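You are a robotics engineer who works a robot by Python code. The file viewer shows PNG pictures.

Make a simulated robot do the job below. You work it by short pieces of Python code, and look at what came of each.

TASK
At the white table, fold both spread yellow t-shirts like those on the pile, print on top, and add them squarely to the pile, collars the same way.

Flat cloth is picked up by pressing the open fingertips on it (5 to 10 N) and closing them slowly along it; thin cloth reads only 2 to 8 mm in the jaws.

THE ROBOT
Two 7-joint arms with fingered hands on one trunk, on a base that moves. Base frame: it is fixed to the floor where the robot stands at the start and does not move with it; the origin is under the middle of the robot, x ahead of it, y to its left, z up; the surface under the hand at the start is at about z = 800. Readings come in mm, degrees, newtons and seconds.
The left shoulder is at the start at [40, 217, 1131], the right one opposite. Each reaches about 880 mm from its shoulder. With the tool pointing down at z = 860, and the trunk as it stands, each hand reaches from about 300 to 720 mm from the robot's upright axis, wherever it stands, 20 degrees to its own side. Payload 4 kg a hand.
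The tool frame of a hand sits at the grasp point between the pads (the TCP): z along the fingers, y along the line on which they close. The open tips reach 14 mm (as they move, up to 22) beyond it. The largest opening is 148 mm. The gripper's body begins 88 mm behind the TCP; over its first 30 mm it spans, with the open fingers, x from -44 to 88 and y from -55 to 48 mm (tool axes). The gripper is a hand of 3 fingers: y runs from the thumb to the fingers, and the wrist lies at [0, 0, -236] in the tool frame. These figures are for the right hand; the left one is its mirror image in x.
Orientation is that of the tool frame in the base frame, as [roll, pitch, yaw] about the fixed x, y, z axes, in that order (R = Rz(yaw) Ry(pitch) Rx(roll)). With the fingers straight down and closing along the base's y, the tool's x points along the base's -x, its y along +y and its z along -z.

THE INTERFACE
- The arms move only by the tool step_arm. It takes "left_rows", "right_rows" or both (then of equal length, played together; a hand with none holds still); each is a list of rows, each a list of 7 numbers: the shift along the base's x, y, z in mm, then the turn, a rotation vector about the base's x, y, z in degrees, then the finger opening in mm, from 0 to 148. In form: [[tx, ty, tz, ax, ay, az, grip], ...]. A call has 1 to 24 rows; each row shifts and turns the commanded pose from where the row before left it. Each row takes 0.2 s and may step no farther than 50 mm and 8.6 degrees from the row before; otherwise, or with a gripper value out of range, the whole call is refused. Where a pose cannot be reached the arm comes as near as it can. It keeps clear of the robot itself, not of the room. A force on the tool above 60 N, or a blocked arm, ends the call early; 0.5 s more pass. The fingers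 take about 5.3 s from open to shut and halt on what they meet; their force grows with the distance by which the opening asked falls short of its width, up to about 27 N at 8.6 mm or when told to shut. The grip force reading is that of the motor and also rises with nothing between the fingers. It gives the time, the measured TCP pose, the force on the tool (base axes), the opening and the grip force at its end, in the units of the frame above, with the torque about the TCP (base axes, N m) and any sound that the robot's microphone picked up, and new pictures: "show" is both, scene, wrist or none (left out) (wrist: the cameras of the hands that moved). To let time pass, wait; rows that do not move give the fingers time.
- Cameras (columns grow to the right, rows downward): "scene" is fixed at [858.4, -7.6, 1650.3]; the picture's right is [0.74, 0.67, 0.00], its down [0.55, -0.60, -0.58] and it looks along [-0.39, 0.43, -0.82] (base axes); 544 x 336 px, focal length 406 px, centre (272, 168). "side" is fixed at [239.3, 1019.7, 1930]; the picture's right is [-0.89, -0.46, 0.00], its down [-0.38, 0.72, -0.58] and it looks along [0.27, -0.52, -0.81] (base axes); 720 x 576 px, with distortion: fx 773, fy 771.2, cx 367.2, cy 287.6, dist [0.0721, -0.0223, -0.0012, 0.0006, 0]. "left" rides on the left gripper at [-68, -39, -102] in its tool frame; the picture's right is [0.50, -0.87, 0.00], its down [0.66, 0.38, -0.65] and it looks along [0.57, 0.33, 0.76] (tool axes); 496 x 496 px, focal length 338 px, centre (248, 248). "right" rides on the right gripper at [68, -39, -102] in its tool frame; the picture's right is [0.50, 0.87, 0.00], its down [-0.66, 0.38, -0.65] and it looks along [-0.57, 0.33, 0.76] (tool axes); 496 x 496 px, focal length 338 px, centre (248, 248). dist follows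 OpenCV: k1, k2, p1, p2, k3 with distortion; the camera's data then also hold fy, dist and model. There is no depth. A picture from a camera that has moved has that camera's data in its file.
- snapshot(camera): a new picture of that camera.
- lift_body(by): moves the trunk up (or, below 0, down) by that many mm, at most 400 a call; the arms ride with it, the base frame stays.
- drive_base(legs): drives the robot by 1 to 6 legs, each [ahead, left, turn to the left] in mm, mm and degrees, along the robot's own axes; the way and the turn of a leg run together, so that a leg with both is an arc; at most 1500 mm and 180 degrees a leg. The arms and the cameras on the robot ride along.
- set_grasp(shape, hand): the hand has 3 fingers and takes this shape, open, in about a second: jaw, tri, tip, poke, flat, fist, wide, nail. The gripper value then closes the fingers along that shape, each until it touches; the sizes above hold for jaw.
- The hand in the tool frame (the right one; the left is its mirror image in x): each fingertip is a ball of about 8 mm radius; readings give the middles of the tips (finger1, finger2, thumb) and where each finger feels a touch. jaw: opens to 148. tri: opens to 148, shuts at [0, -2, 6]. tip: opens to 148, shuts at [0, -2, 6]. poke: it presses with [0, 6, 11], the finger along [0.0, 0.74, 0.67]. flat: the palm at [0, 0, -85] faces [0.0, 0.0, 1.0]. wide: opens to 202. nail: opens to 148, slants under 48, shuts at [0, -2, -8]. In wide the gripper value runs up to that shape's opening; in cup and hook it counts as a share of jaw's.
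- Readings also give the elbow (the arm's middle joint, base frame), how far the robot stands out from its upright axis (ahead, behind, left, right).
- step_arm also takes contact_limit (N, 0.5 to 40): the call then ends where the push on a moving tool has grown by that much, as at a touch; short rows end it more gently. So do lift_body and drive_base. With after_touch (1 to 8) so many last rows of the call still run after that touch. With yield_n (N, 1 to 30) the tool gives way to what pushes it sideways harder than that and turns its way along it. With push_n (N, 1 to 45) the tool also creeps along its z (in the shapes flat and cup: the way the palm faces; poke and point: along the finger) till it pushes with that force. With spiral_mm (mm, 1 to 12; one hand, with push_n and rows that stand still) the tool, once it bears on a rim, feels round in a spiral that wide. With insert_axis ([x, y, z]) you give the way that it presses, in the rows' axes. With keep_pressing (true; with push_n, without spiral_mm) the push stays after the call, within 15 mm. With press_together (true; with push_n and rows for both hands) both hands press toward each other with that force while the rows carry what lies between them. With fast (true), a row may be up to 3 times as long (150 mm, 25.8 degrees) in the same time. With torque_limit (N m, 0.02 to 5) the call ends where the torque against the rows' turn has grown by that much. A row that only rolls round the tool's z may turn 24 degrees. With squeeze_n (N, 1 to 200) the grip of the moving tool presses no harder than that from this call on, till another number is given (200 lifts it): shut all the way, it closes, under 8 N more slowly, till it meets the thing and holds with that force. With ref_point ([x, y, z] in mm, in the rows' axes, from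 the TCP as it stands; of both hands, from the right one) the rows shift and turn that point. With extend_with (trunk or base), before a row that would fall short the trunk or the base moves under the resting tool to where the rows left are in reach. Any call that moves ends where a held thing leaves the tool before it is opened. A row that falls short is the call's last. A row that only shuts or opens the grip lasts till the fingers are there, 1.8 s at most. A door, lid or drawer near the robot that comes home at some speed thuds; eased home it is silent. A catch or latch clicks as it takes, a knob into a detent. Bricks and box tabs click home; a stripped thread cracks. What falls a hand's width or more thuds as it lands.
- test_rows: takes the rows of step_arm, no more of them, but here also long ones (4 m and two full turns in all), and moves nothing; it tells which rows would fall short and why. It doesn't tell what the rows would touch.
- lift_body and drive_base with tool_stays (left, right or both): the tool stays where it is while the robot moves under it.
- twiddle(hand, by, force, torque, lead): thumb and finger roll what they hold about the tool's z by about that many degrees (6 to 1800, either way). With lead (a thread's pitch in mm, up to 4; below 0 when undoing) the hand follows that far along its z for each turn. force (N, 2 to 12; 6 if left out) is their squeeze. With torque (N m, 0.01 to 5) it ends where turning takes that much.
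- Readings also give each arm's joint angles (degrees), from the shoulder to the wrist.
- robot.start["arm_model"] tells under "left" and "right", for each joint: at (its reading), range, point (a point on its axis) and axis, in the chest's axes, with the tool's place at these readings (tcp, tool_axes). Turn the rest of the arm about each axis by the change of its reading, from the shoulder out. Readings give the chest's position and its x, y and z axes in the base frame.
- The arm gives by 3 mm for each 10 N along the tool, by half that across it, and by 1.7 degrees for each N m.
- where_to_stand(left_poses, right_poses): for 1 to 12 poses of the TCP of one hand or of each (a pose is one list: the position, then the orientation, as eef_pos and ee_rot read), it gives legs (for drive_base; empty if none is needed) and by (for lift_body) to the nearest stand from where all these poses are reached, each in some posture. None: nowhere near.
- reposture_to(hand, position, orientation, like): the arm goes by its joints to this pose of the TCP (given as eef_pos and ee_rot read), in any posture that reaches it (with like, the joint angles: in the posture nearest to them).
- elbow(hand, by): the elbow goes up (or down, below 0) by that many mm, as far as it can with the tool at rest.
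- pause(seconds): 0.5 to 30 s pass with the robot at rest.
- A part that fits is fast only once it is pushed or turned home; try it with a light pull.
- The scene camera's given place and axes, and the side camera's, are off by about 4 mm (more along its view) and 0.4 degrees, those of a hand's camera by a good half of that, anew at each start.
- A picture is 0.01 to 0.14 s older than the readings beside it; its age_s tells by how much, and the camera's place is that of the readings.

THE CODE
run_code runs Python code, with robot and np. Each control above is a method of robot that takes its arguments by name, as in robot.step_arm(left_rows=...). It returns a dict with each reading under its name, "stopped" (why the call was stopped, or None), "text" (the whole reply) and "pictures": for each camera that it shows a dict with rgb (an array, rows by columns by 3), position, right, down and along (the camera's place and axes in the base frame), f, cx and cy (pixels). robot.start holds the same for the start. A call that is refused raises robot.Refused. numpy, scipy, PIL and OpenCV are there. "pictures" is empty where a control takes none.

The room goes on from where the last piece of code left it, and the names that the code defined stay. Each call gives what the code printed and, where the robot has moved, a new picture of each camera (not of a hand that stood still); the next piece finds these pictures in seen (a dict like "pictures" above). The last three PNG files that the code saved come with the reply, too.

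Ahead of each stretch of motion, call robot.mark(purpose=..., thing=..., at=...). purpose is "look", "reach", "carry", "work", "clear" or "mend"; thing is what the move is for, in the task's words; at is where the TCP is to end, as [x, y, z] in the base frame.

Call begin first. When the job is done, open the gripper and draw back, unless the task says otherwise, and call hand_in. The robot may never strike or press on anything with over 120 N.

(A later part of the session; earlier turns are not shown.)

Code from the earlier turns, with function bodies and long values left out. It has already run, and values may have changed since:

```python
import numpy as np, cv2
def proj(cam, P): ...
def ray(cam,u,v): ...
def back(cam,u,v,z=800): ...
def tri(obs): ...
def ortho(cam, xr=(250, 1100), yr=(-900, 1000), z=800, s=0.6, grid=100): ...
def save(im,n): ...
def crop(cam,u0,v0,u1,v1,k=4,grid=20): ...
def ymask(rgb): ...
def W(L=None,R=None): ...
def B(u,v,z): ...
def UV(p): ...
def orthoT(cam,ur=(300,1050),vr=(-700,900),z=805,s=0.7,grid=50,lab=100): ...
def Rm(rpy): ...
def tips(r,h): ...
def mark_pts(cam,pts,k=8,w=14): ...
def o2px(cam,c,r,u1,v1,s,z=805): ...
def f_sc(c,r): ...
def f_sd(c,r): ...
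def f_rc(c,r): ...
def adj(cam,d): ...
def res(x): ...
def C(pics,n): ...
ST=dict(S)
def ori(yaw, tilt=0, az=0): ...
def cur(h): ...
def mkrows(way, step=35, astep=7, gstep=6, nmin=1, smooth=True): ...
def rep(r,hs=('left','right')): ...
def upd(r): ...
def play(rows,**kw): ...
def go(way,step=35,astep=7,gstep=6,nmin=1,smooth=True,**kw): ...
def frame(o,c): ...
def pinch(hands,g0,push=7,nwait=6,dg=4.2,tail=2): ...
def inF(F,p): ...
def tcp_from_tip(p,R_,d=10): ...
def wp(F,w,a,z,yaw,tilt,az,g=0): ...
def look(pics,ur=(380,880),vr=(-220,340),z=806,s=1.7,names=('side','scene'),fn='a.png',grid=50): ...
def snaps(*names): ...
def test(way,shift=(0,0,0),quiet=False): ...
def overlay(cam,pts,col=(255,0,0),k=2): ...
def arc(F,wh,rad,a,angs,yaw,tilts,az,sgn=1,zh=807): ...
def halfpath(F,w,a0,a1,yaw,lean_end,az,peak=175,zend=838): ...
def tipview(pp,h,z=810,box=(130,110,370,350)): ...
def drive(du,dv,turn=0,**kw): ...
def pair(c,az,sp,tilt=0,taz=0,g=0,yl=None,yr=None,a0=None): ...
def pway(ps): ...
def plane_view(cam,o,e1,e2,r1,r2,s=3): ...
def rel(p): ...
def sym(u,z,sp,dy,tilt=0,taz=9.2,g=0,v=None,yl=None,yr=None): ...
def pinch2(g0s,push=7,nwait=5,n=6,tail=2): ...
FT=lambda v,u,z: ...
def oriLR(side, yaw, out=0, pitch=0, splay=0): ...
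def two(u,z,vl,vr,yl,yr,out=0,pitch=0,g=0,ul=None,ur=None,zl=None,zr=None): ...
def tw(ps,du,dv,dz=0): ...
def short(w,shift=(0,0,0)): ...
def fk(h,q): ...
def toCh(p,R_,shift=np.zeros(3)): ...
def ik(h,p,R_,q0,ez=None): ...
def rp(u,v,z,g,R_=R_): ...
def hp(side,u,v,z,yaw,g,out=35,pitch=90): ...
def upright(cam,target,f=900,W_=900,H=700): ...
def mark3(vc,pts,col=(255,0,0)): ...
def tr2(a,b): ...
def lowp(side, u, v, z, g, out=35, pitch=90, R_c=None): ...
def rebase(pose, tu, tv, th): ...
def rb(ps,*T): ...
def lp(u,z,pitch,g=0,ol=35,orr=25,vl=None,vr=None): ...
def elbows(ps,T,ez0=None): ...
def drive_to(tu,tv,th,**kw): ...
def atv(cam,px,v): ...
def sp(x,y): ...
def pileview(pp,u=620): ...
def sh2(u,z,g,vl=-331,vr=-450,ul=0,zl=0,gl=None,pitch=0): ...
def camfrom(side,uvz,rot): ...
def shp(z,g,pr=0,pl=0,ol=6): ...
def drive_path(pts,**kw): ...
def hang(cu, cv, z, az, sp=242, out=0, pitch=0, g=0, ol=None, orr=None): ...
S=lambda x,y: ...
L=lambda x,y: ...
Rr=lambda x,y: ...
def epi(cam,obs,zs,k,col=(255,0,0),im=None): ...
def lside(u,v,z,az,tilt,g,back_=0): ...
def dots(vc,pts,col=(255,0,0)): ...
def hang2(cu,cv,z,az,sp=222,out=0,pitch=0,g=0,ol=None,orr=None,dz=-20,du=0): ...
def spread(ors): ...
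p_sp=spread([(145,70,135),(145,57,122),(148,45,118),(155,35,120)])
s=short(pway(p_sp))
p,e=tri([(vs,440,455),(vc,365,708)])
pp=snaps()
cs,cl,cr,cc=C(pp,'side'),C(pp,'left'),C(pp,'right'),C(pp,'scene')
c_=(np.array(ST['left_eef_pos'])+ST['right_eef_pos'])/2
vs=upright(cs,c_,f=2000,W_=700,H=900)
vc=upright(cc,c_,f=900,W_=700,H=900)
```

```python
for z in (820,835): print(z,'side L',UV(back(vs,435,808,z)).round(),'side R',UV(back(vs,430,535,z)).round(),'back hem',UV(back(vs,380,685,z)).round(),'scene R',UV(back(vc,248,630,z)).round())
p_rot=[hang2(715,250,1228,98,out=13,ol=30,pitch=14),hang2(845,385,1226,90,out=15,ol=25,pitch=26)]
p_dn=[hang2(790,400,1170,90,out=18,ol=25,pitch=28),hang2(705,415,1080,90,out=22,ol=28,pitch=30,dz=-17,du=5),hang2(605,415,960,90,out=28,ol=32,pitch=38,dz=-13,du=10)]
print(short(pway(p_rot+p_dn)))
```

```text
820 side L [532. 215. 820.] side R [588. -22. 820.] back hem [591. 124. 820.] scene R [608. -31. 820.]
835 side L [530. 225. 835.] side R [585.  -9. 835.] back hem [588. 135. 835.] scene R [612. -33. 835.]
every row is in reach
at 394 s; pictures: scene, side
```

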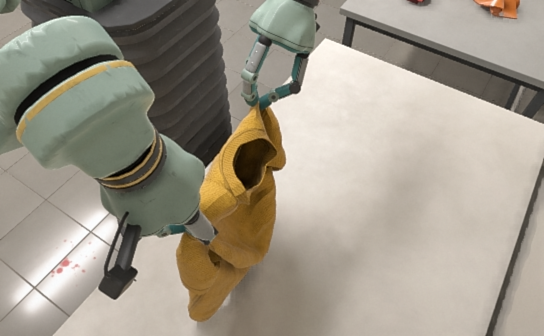

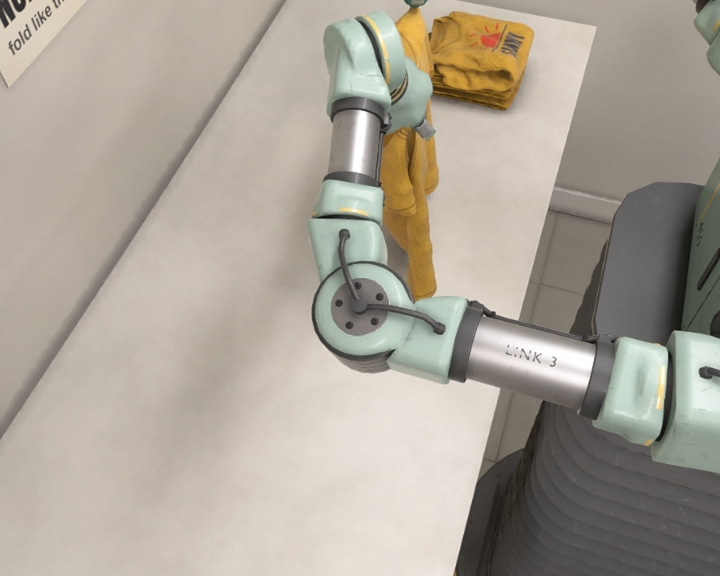

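```python
p_rot=[hang2(715,240,1228,98,out=13,ol=30,pitch=14),hang2(850,362,1226,90,out=15,ol=25,pitch=26)]
p_dn=[hang2(828,368,1200,90,out=16,ol=25,pitch=27),hang2(775,398,1150,90,out=18,ol=25,pitch=28),hang2(700,412,1075,90,out=22,ol=28,pitch=30,dz=-17,du=5)]
robot.mark(purpose='work',thing='second yellow t-shirt (lay it print down)',at=[float(x) for x in p_dn[-1][1][0]])
r=go(pway(p_rot+p_dn),step=32,astep=6)
pp=dict(snaps('side','scene'))
look(pp,(500,1000),(130,680),z=806,s=1.3)
```

```text
t 399.2 stopped None base [48.7, 382.4, 9.1]
  left uvz [ 699.9  528.3 1065.7] rot [-158.0, -34.3, -73.3] F [0.5, 1.1, -0.9] w 16.3 gf 26.9 elb [257.0, 892.0, 1240.0] q [67.6, 48.6, -72.6, 103.3, -125.4, 62.6, 50.6]
  right uvz [ 694.3  297.7 1082.4] rot [-157.1, 29.0, -90.7] F [0.3, 0.5, -0.3] w 11.1 gf 26.9 elb [452.0, 35.0, 1245.0] q [72.7, 35.5, -75.9, 106.7, 80.7, -78.0, -70.6]
at 399 s; pictures: scene, right, left, side, a.png
```

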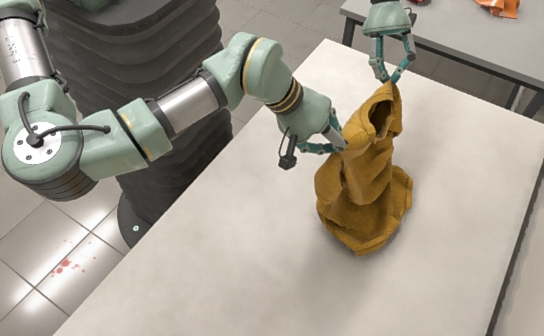

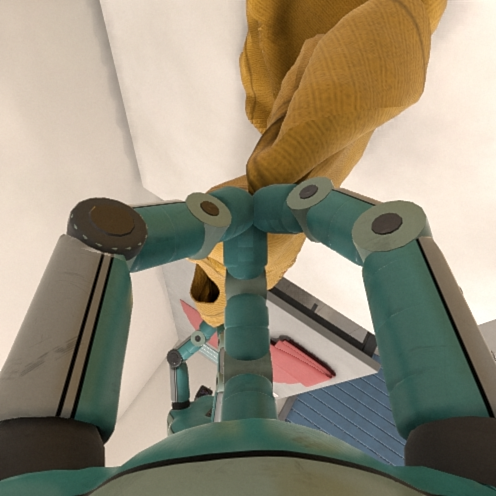

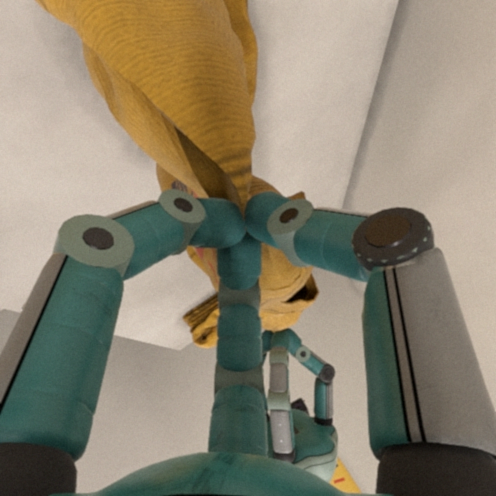

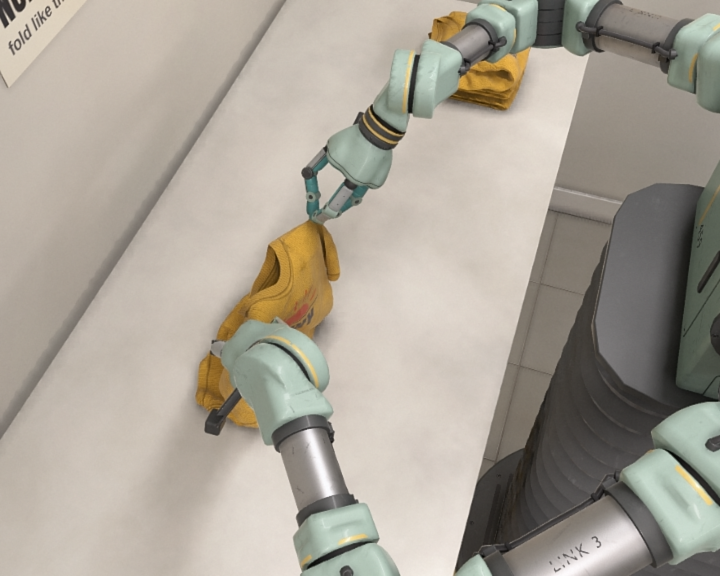

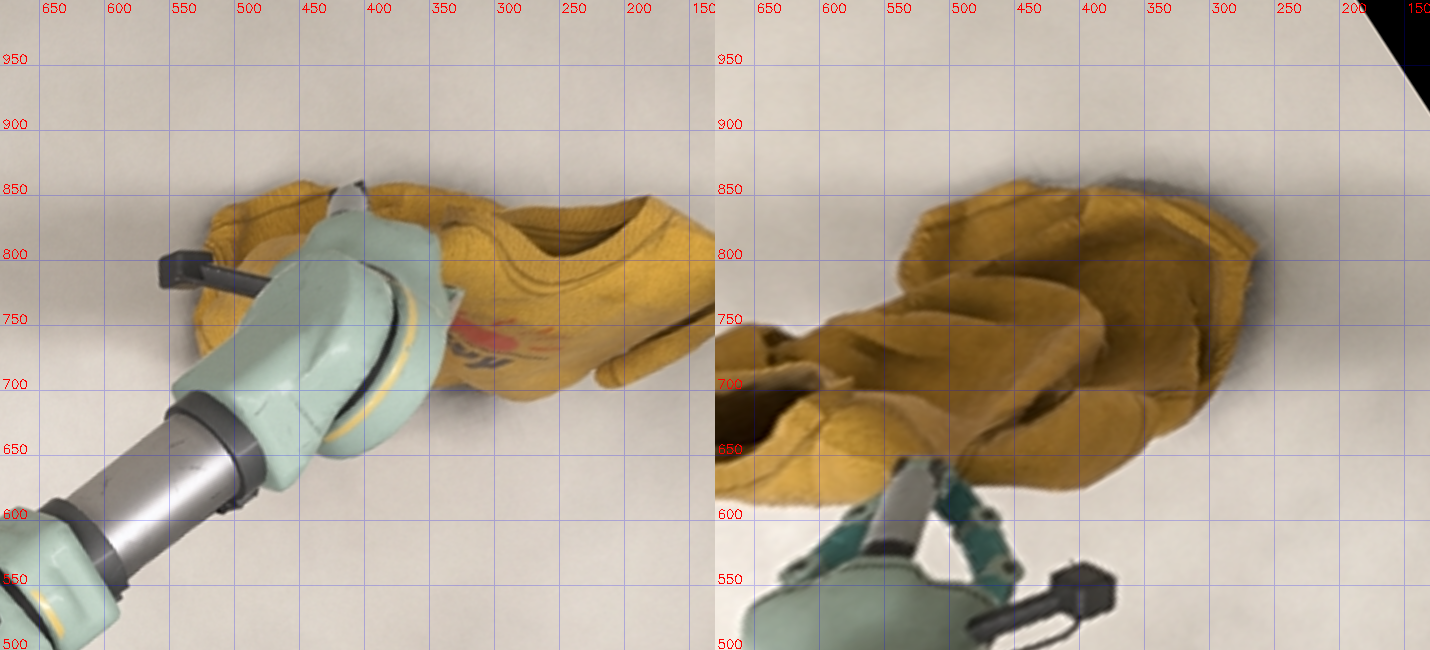

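```python
rep(ST)
pp=snaps()
cs,cl,cr,cc=C(pp,'side'),C(pp,'left'),C(pp,'right'),C(pp,'scene')
vs=upright(cs,B(740,400,900),f=2600,W_=800,H=900); vc=upright(cc,B(740,400,900),f=1700,W_=700,H=900)
save(np.hstack([vs['rgb'],vc['rgb']]),'a.png')
save(np.hstack([cv2.resize(pp[h]['rgb'],None,fx=1.5,fy=1.5,interpolation=cv2.INTER_CUBIC) for h in ('left','right')]),'b.png')
```

```text
t 399.2 stopped None base [48.7, 382.4, 9.1]
  left uvz [ 699.9  528.3 1065.7] rot [-158.0, -34.3, -73.3] F [0.5, 1.1, -0.9] w 16.3 gf 26.9 elb [257.0, 892.0, 1240.0] q [67.6, 48.6, -72.6, 103.3, -125.4, 62.6, 50.6]
  right uvz [ 694.3  297.7 1082.4] rot [-157.1, 29.0, -90.7] F [0.3, 0.5, -0.3] w 11.1 gf 26.9 elb [452.0, 35.0, 1245.0] q [72.7, 35.5, -75.9, 106.7, 80.7, -78.0, -70.6]
at 400 s; pictures: a.png, b.png
```

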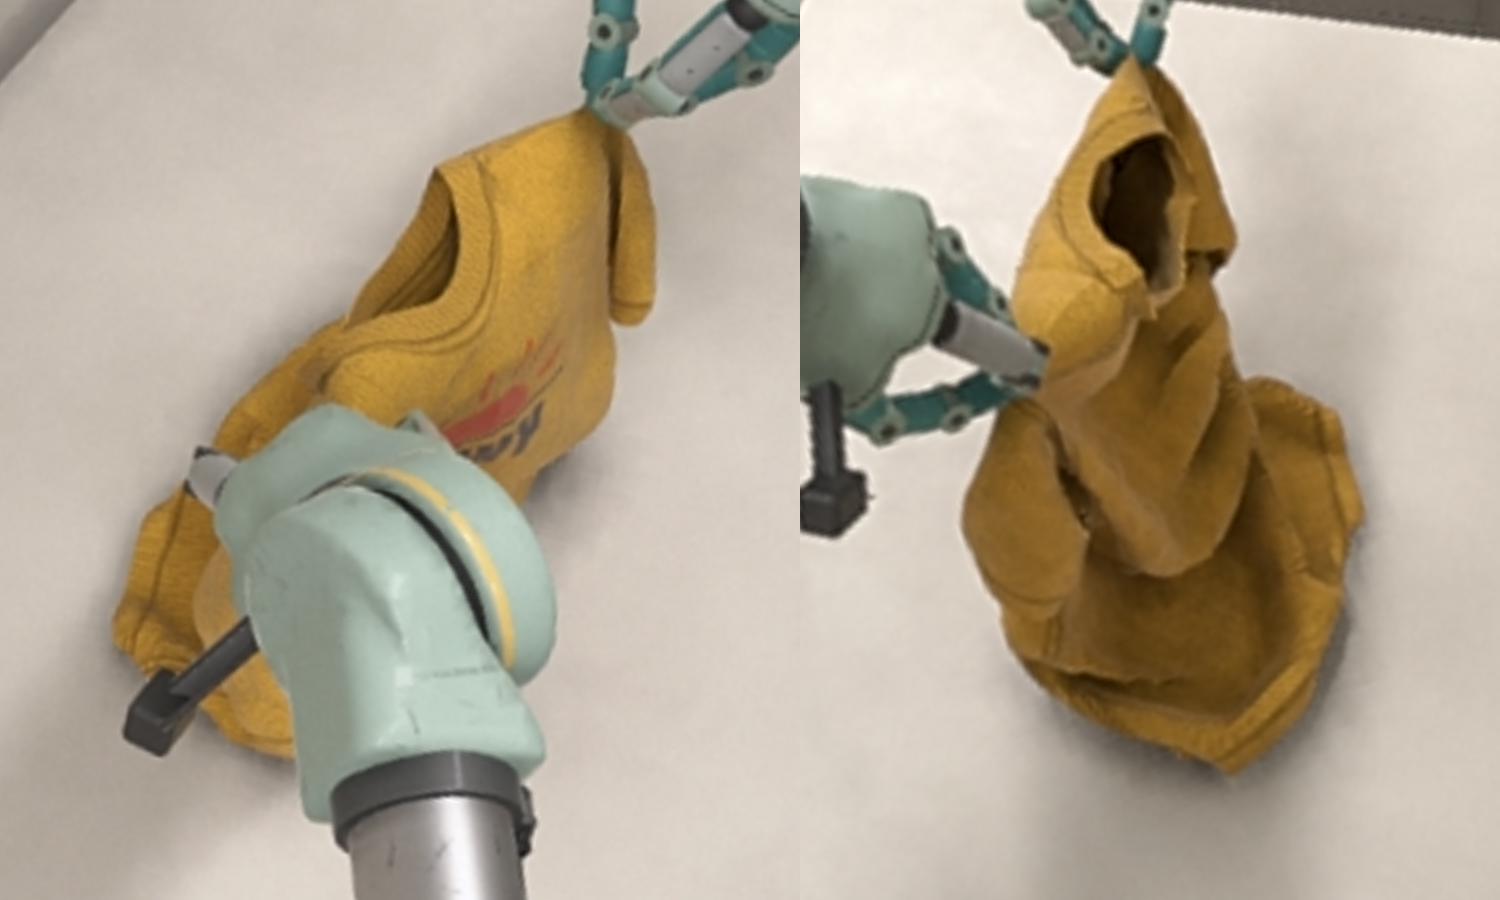

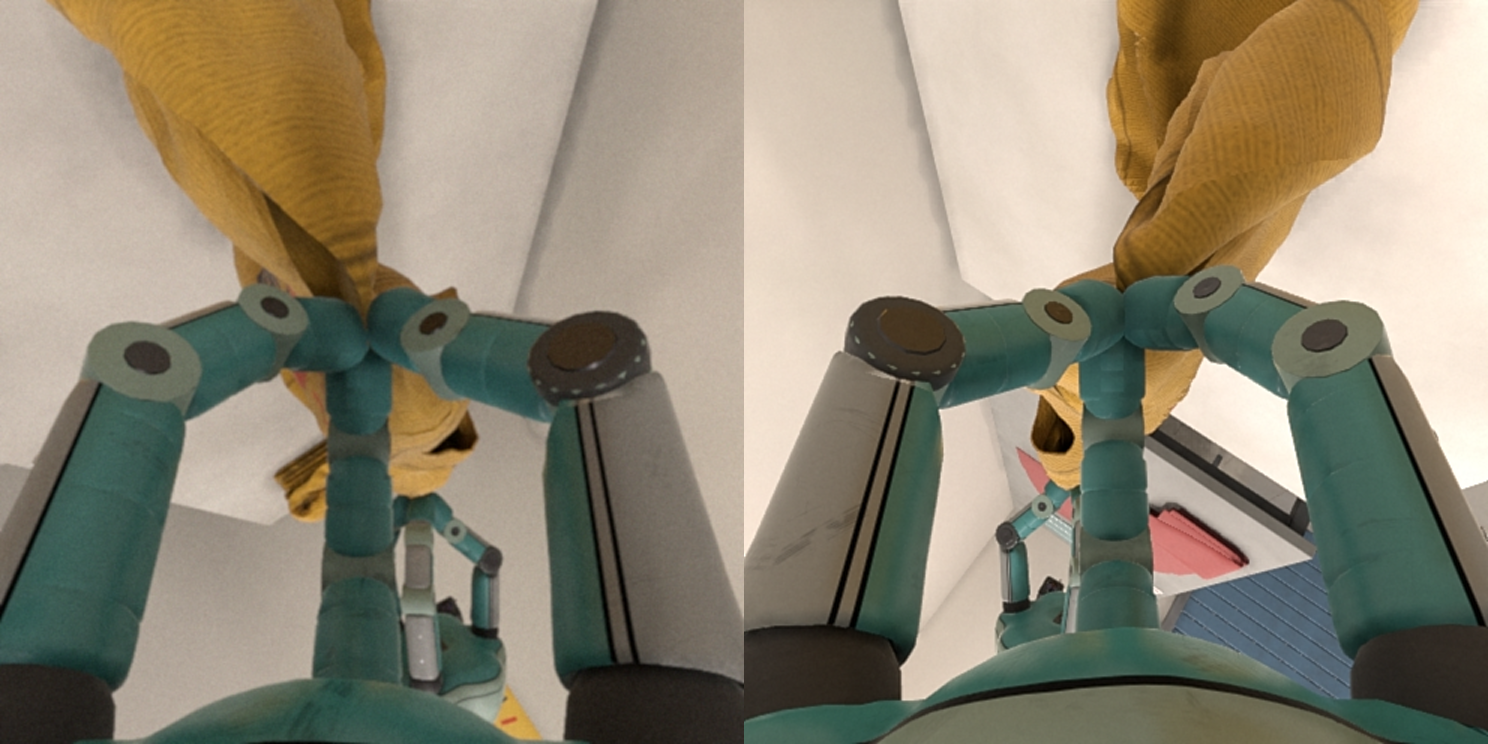

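```python
p_dn=[hang2(650,412,1020,90,out=25,ol=30,pitch=34,dz=-15,du=8),hang2(595,408,965,90,out=28,ol=33,pitch=40,dz=-12,du=10)]
T2=(-50,370,0)
p_fin=[hang2(400,405,880,90,out=32,ol=37,pitch=52,dz=-5,du=14),hang2(360,405,822,90,out=35,ol=40,pitch=66,dz=0,du=18)]
s=short(pway(p_dn+rb(p_fin,*T2))); print(s); assert 'short' not in s
robot.mark(purpose='work',thing='second yellow t-shirt (lay it print down)',at=[float(x) for x in p_fin[-1][1][0]])
r=go(pway(p_dn),step=28,astep=6)
if not r['stopped']: r=drive(-159,0)
pp=snaps()
cs,cl,cr,cc=C(pp,'side'),C(pp,'left'),C(pp,'right'),C(pp,'scene')
look(pp,(380,900),(130,680),z=806,s=1.3)
```

```text
every row is in reach
t 402.0 stopped None base [48.7, 382.4, 9.1]
  left uvz [599.6 523.7 959.3] rot [-145.7, -39.0, -83.1] F [0.3, 1.3, -0.9] w 16.3 gf 27.3 elb [159.0, 908.0, 1161.0] q [38.8, 55.8, -67.5, 117.6, -152.1, 41.1, 67.4]
  right uvz [589.6 291.4 972.3] rot [-145.5, 35.0, -81.1] F [-0.4, 1.0, -0.6] w 10.9 gf 27.4 elb [366.0, -25.0, 1140.0] q [45.8, 44.2, -75.8, 124.3, 40.2, -64.4, -66.0]
t 404.4 stopped None base [-113.8, 355.5, 9.2]
  left uvz [433.7 523.2 959.1] rot [-145.8, -39.0, -83.1] F [1.0, 0.8, -0.7] w 16.3 gf 27.5 elb [-6.0, 881.0, 1161.0] q [38.8, 55.8, -67.5, 117.6, -152.1, 41.2, 67.4]
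  right uvz [423.7 291.5 972.2] rot [-145.3, 35.0, -80.9] F [-0.3, 0.5, -1.1] w 10.9 gf 27.5 elb [201.0, -51.0, 1140.0] q [45.8, 44.2, -75.7, 124.4, 39.9, -64.5, -66.0]
base uv [-55. 369.   0.]
at 404 s; pictures: scene, right, left, side, a.png
```

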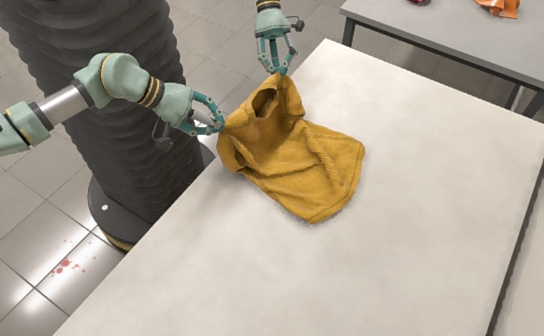

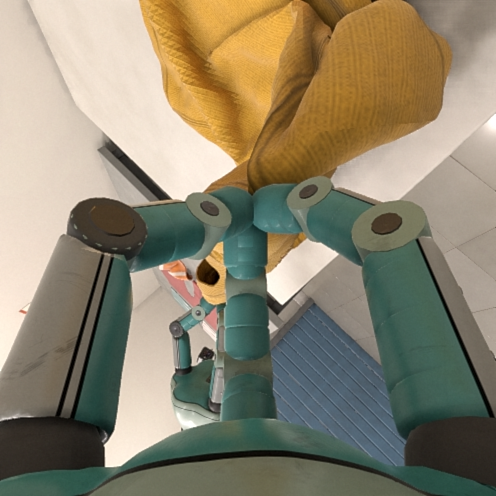

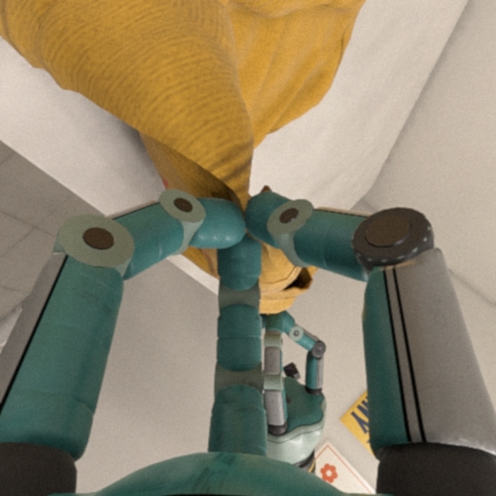

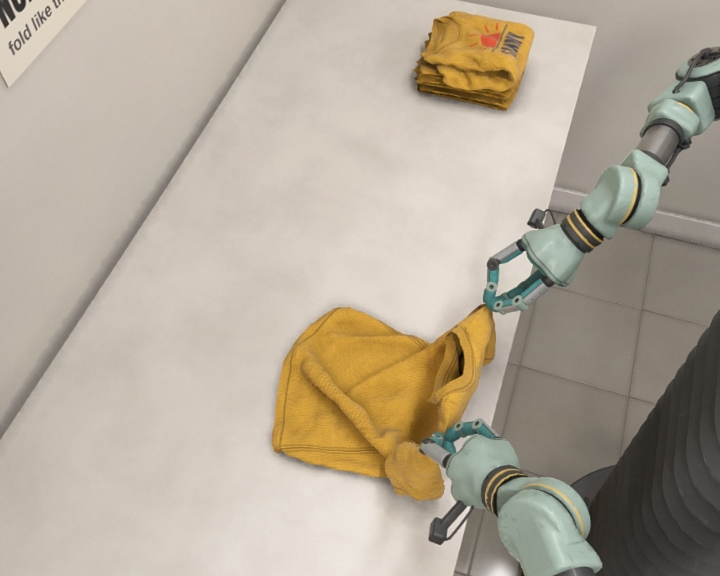

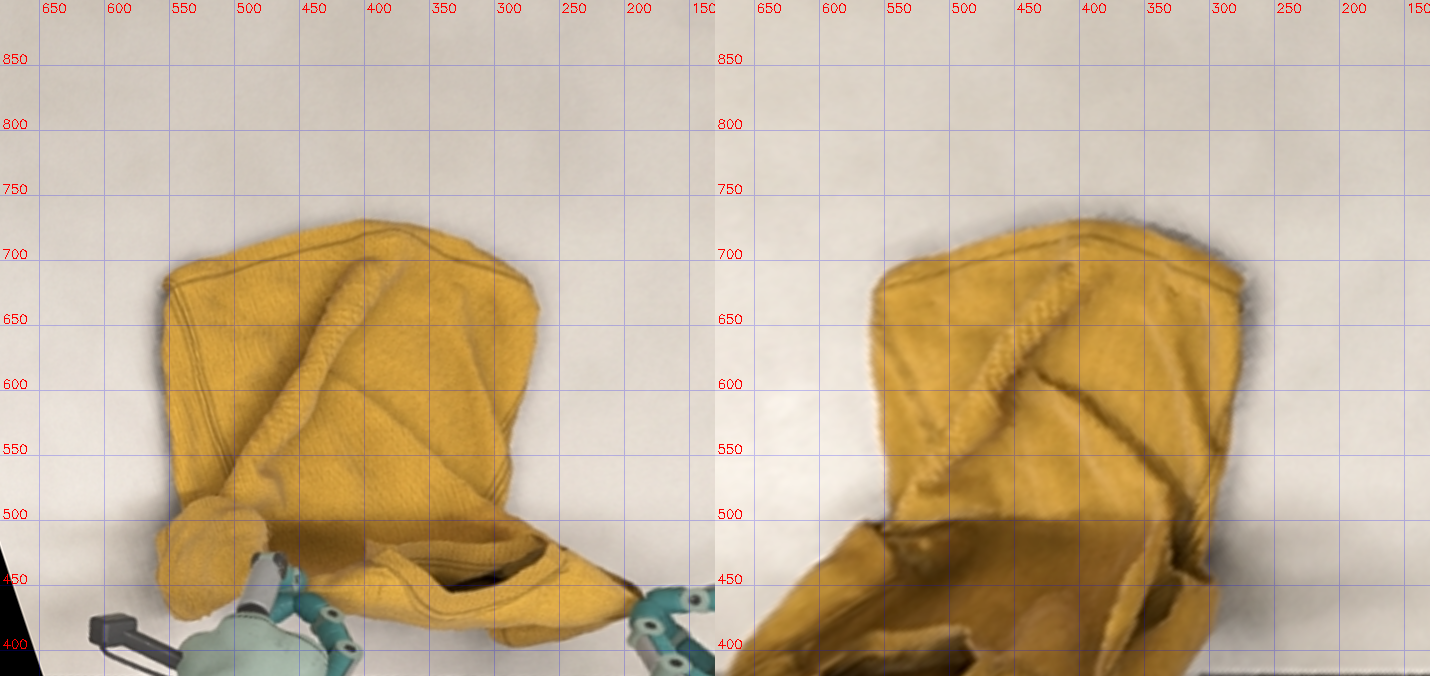

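```python
p_fin=[hang2(400,407,900,90,out=31,ol=36,pitch=50,dz=-7,du=12),hang2(378,407,850,90,out=34,ol=39,pitch=60,dz=-3,du=12),hang2(366,407,822,90,out=35,ol=40,pitch=66,dz=0,du=12)]
s=short(pway(p_fin)); print(s); assert 'short' not in s
robot.mark(purpose='work',thing='second yellow t-shirt (lay it print down)',at=[float(x) for x in p_fin[-1][1][0]])
r=go(pway(p_fin),step=20,astep=5)
pp=snaps()
cs,cl,cr,cc=C(pp,'side'),C(pp,'left'),C(pp,'right'),C(pp,'scene')
look(pp,(280,800),(130,680),z=810,s=1.4)
```

```text
every row is in reach
t 407.6 stopped None base [-113.8, 355.5, 9.2]
  left uvz [370.2 524.4 825.8] rot [-112.8, -36.0, -109.6] F [0.9, 1.4, -0.4] w 16.3 gf 26.7 elb [-110.0, 815.0, 1055.0] q [4.2, 44.2, -52.5, 92.5, -142.7, -11.8, 40.0]
  right uvz [357.7 290.6 825.4] rot [-113.9, 33.8, -57.2] F [-0.8, 1.5, -0.1] w 10.9 gf 26.9 elb [6.0, -30.0, 1014.0] q [-0.3, 33.4, -50.2, 98.9, -50.4, -12.8, -62.1]
at 408 s; pictures: scene, right, left, side, a.png
```

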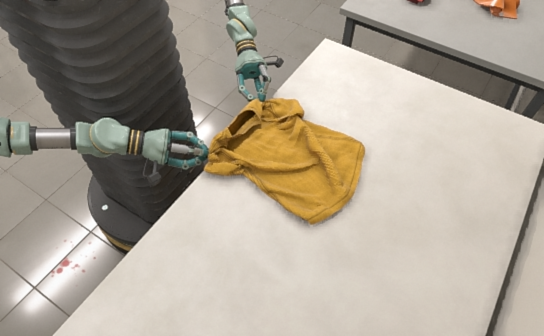

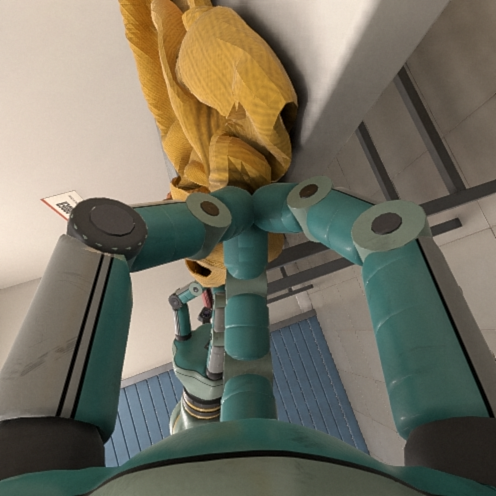

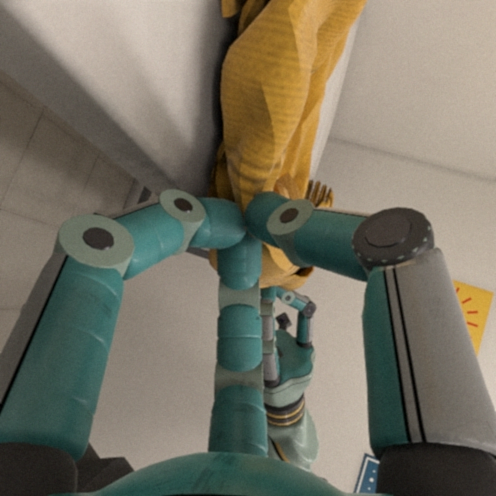

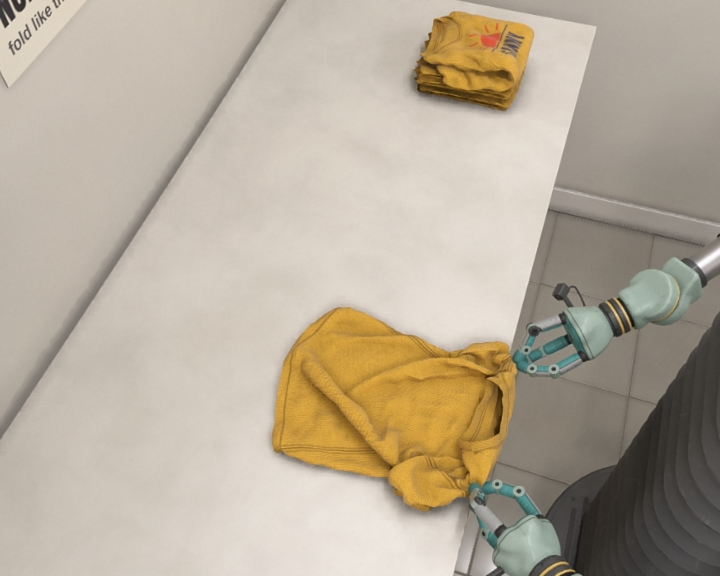

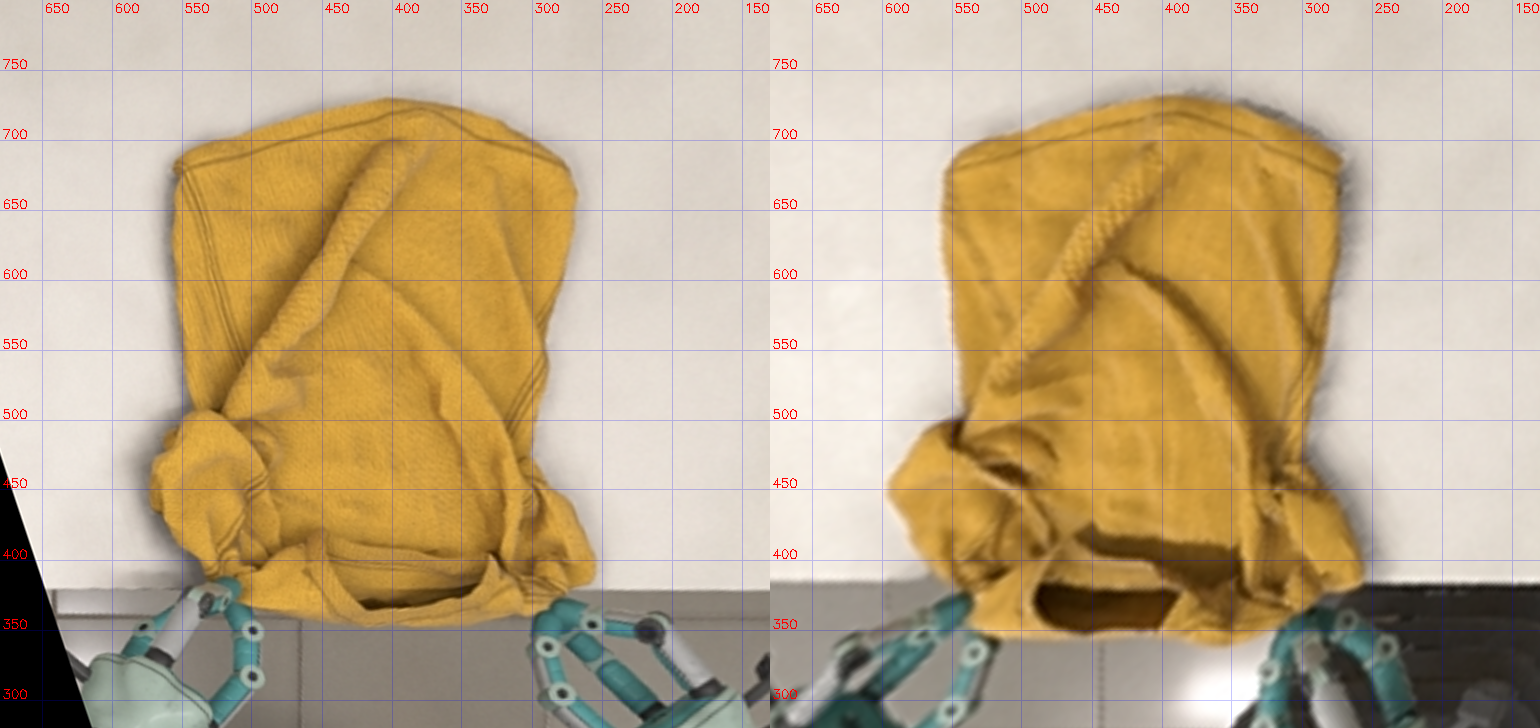

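```python
p_rel=[hang2(364,407,823,90,out=35,ol=40,pitch=66,dz=0,du=12,g=22),hang2(358,407,826,90,sp=226,out=35,ol=40,pitch=66,dz=0,du=12,g=34),hang2(325,407,850,90,sp=240,out=33,ol=38,pitch=60,dz=0,du=8,g=34)]
p_up=[two(370,960,545,275,100,98,28,35,34),two(470,1085,545,280,72,126,12,8,32)]
print(short(pway(p_rel+p_up)))
T=(105,400,0)
hem=lambda z,g:two(667,z,538,290,69,129,8,0,g,ur=660)
print(short(pway(p_rel+p_up+rb([hem(880,32),hem(815,32),two(770,900,545,250,69,129,15,10,0)],*T))))
```

```text
every row is in reach
every row is in reach
at 408 s; pictures: scene, side
```

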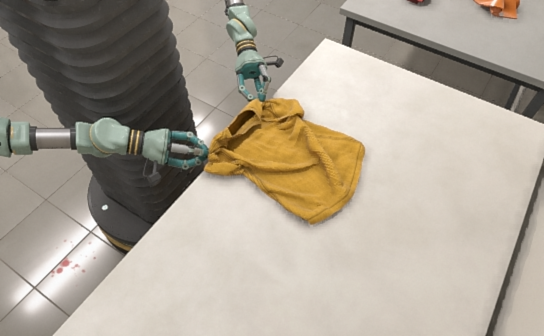

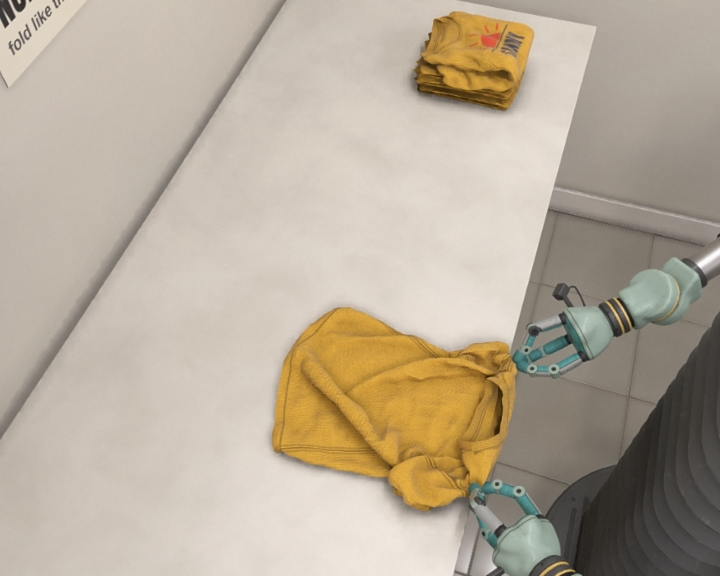

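```python
robot.mark(purpose='clear',thing='second yellow t-shirt',at=[float(x) for x in p_up[-1][1][0]])
r=go(pway(p_rel+p_up),step=35,astep=8,gstep=5.5)
pp=snaps()
look(pp,(280,800),(130,680),z=810,s=1.4)
```

```text
t 412.3 stopped None base [-113.8, 355.5, 9.2]
  left uvz [ 469.5  547.9 1094.1] rot [-167.2, -6.7, -109.5] F [-0.3, 0.7, -0.2] w 31.8 gf 0.2 elb [131.0, 836.0, 1244.0] q [69.9, 41.1, -61.1, 104.3, -140.0, 114.6, -8.5]
  right uvz [ 469.3  277.5 1094.9] rot [-167.1, 7.2, -52.0] F [-0.3, 0.6, 0.2] w 31.8 gf 0.1 elb [305.0, 26.0, 1319.0] q [87.5, 33.1, -87.4, 102.7, 112.3, -92.1, -110.8]
at 412 s; pictures: scene, right, left, side, a.png
```

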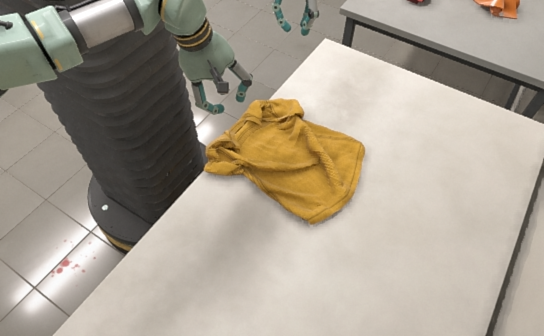

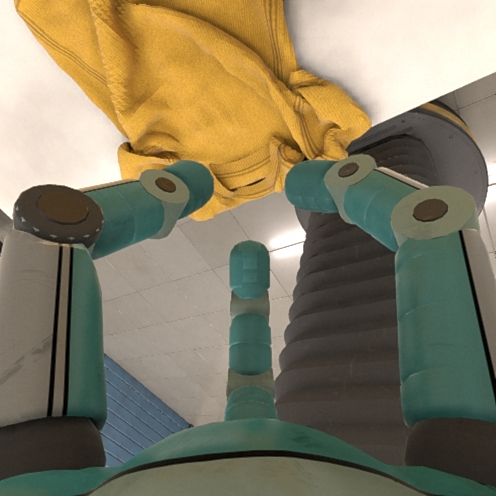

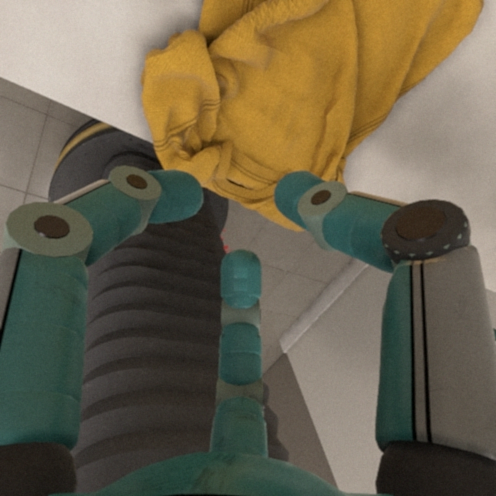

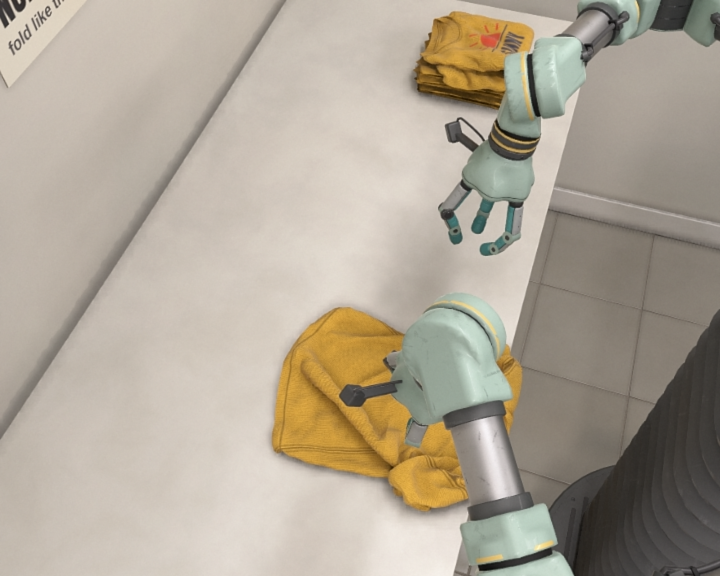

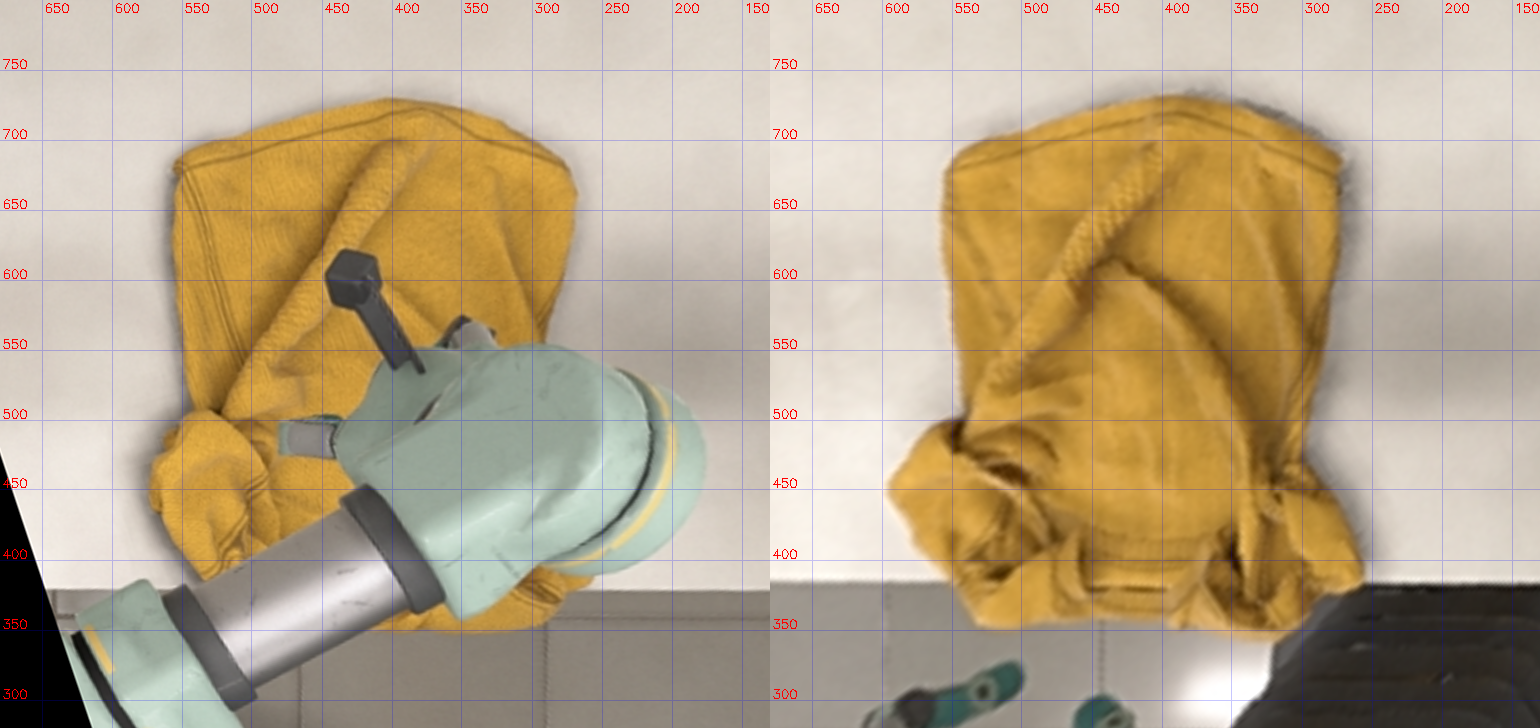

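```python
T=(100,405,0)
for pit in (0,12,20,30):
    print(pit,short(pway(rb([hem(880,32),hem(803,32),two(600,1050,545,270,69,129,15,8,0),two(480,1260,545,270,69,129,25,8,0),two(650,1000,545,270,69,129,20,pit/2,0),two(760,815,545,260,69,129,15,pit,0)],*T))))
cs,cl,cr,cc=C(pp,'side'),C(pp,'left'),C(pp,'right'),C(pp,'scene')
vs=upright(cs,B(630,300,805),f=5500,W_=750,H=750); vc=upright(cc,B(630,300,805),f=3200,W_=750,H=750)
save(np.hstack([vs['rgb'],vc['rgb']]),'a.png')
```

```text
0 left hand would fall short: row 6 (row 6: the arm is stretched; short by 42.0 mm and 1.0 degrees | right hand would fall short: row 6 (row 6: joint 7 at its end; short by 53.0 mm and 1.0 degrees
12 right hand would fall short: row 6 (row 6: joint 7 at its end; short by 19.0 mm and 1.0 degrees
20 every row is in reach
30 every row is in reach
at 412 s; pictures: scene, side, a.png
```

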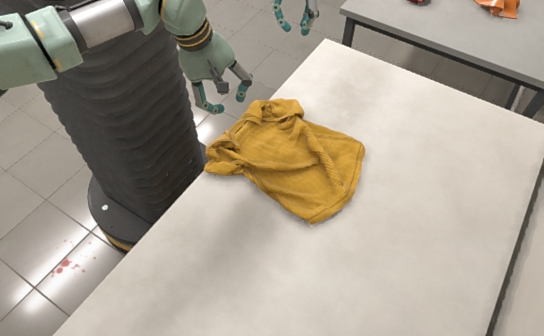

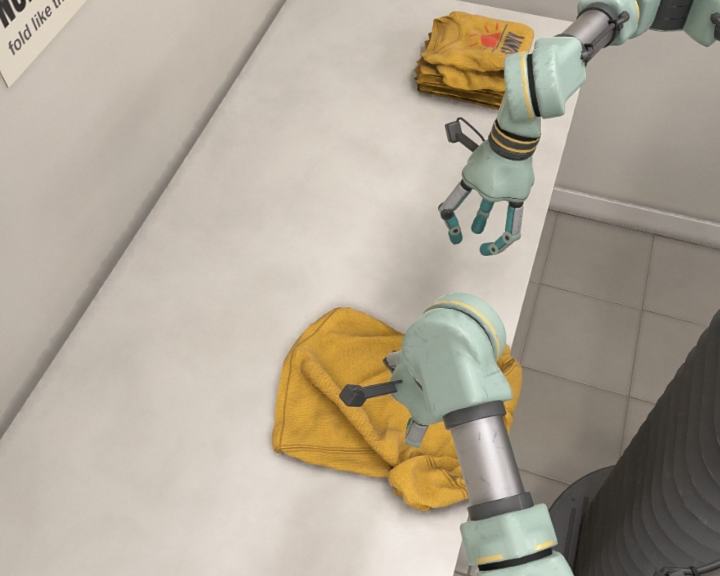

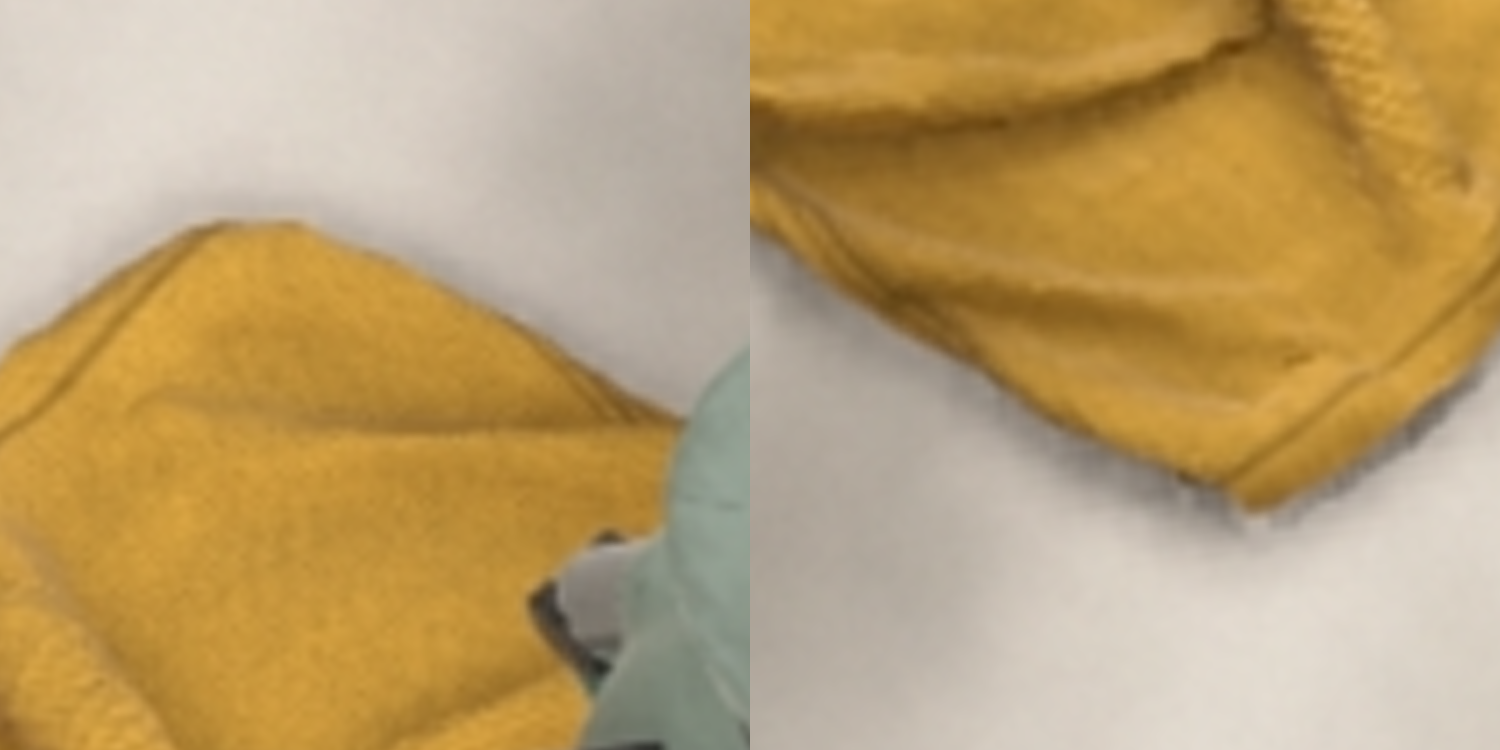

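```python
robot.mark(purpose='mend',thing='second yellow t-shirt (take the hem corners to pull it smooth)',at=[float(x) for x in B(660,290,825)])
r=drive_to(98,405,0)
ps=[two(660,930,540,288,69,129,9,2,32,ur=655),hem(845,32)]
s=short(pway(ps)); print(s); assert 'short' not in s
r=go(pway(ps),step=38,astep=8)
pp=snaps()
save(np.hstack([tipview(pp,'left',810,box=(90,60,410,380)),tipview(pp,'right',812,box=(90,60,410,380))]),'a.png')
save(np.vstack([np.hstack([orthoT(C(pp,'left'),(580,740),(460,620),810,4,grid=20,lab=20),orthoT(C(pp,'right'),(580,740),(210,370),812,4,grid=20,lab=20)])]),'b.png')
for h in ('left','right'): print(h,[UV(t).round(0) for t in tips(ST,h)])
```

```text
t 414.4 stopped None base [26.1, 413.9, 9.1]
  left uvz [ 622.7  581.8 1092.5] rot [-167.3, -6.8, -109.7] F [0.2, 0.7, -0.5] w 31.8 gf 0.0 elb [275.0, 895.0, 1244.0] q [69.8, 41.0, -61.1, 104.1, -140.0, 114.6, -8.6]
  right uvz [ 621.4  312.4 1093.5] rot [-167.3, 7.3, -52.2] F [-0.8, 0.1, 0.5] w 31.8 gf 0.0 elb [447.0, 85.0, 1318.0] q [87.4, 33.0, -87.4, 102.5, 112.4, -92.1, -110.9]
base uv [ 92. 404.   0.] th -0.1
every row is in reach
t 416.6 stopped None base [26.0, 413.9, 9.1]
  left uvz [665.  538.8 855.9] rot [-175.8, -6.9, -111.3] F [0.4, 0.8, 0.6] w 31.8 gf 0.0 elb [309.0, 784.0, 1142.0] q [55.7, 21.1, -68.1, 64.4, -143.6, 92.9, -19.9]
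  right uvz [657.6 288.4 855.5] rot [-175.9, 6.8, -50.6] F [0.7, 0.5, -0.6] w 31.8 gf 0.0 elb [430.0, 153.0, 1177.0] q [63.7, 21.1, -86.6, 65.7, 98.5, -81.2, -142.0]
left [array([664., 562., 846.]), array([644., 526., 852.]), array([685., 525., 852.])]
right [array([657., 265., 846.]), array([637., 302., 851.]), array([679., 302., 851.])]
at 417 s; pictures: scene, right, left, side, a.png, b.png
```

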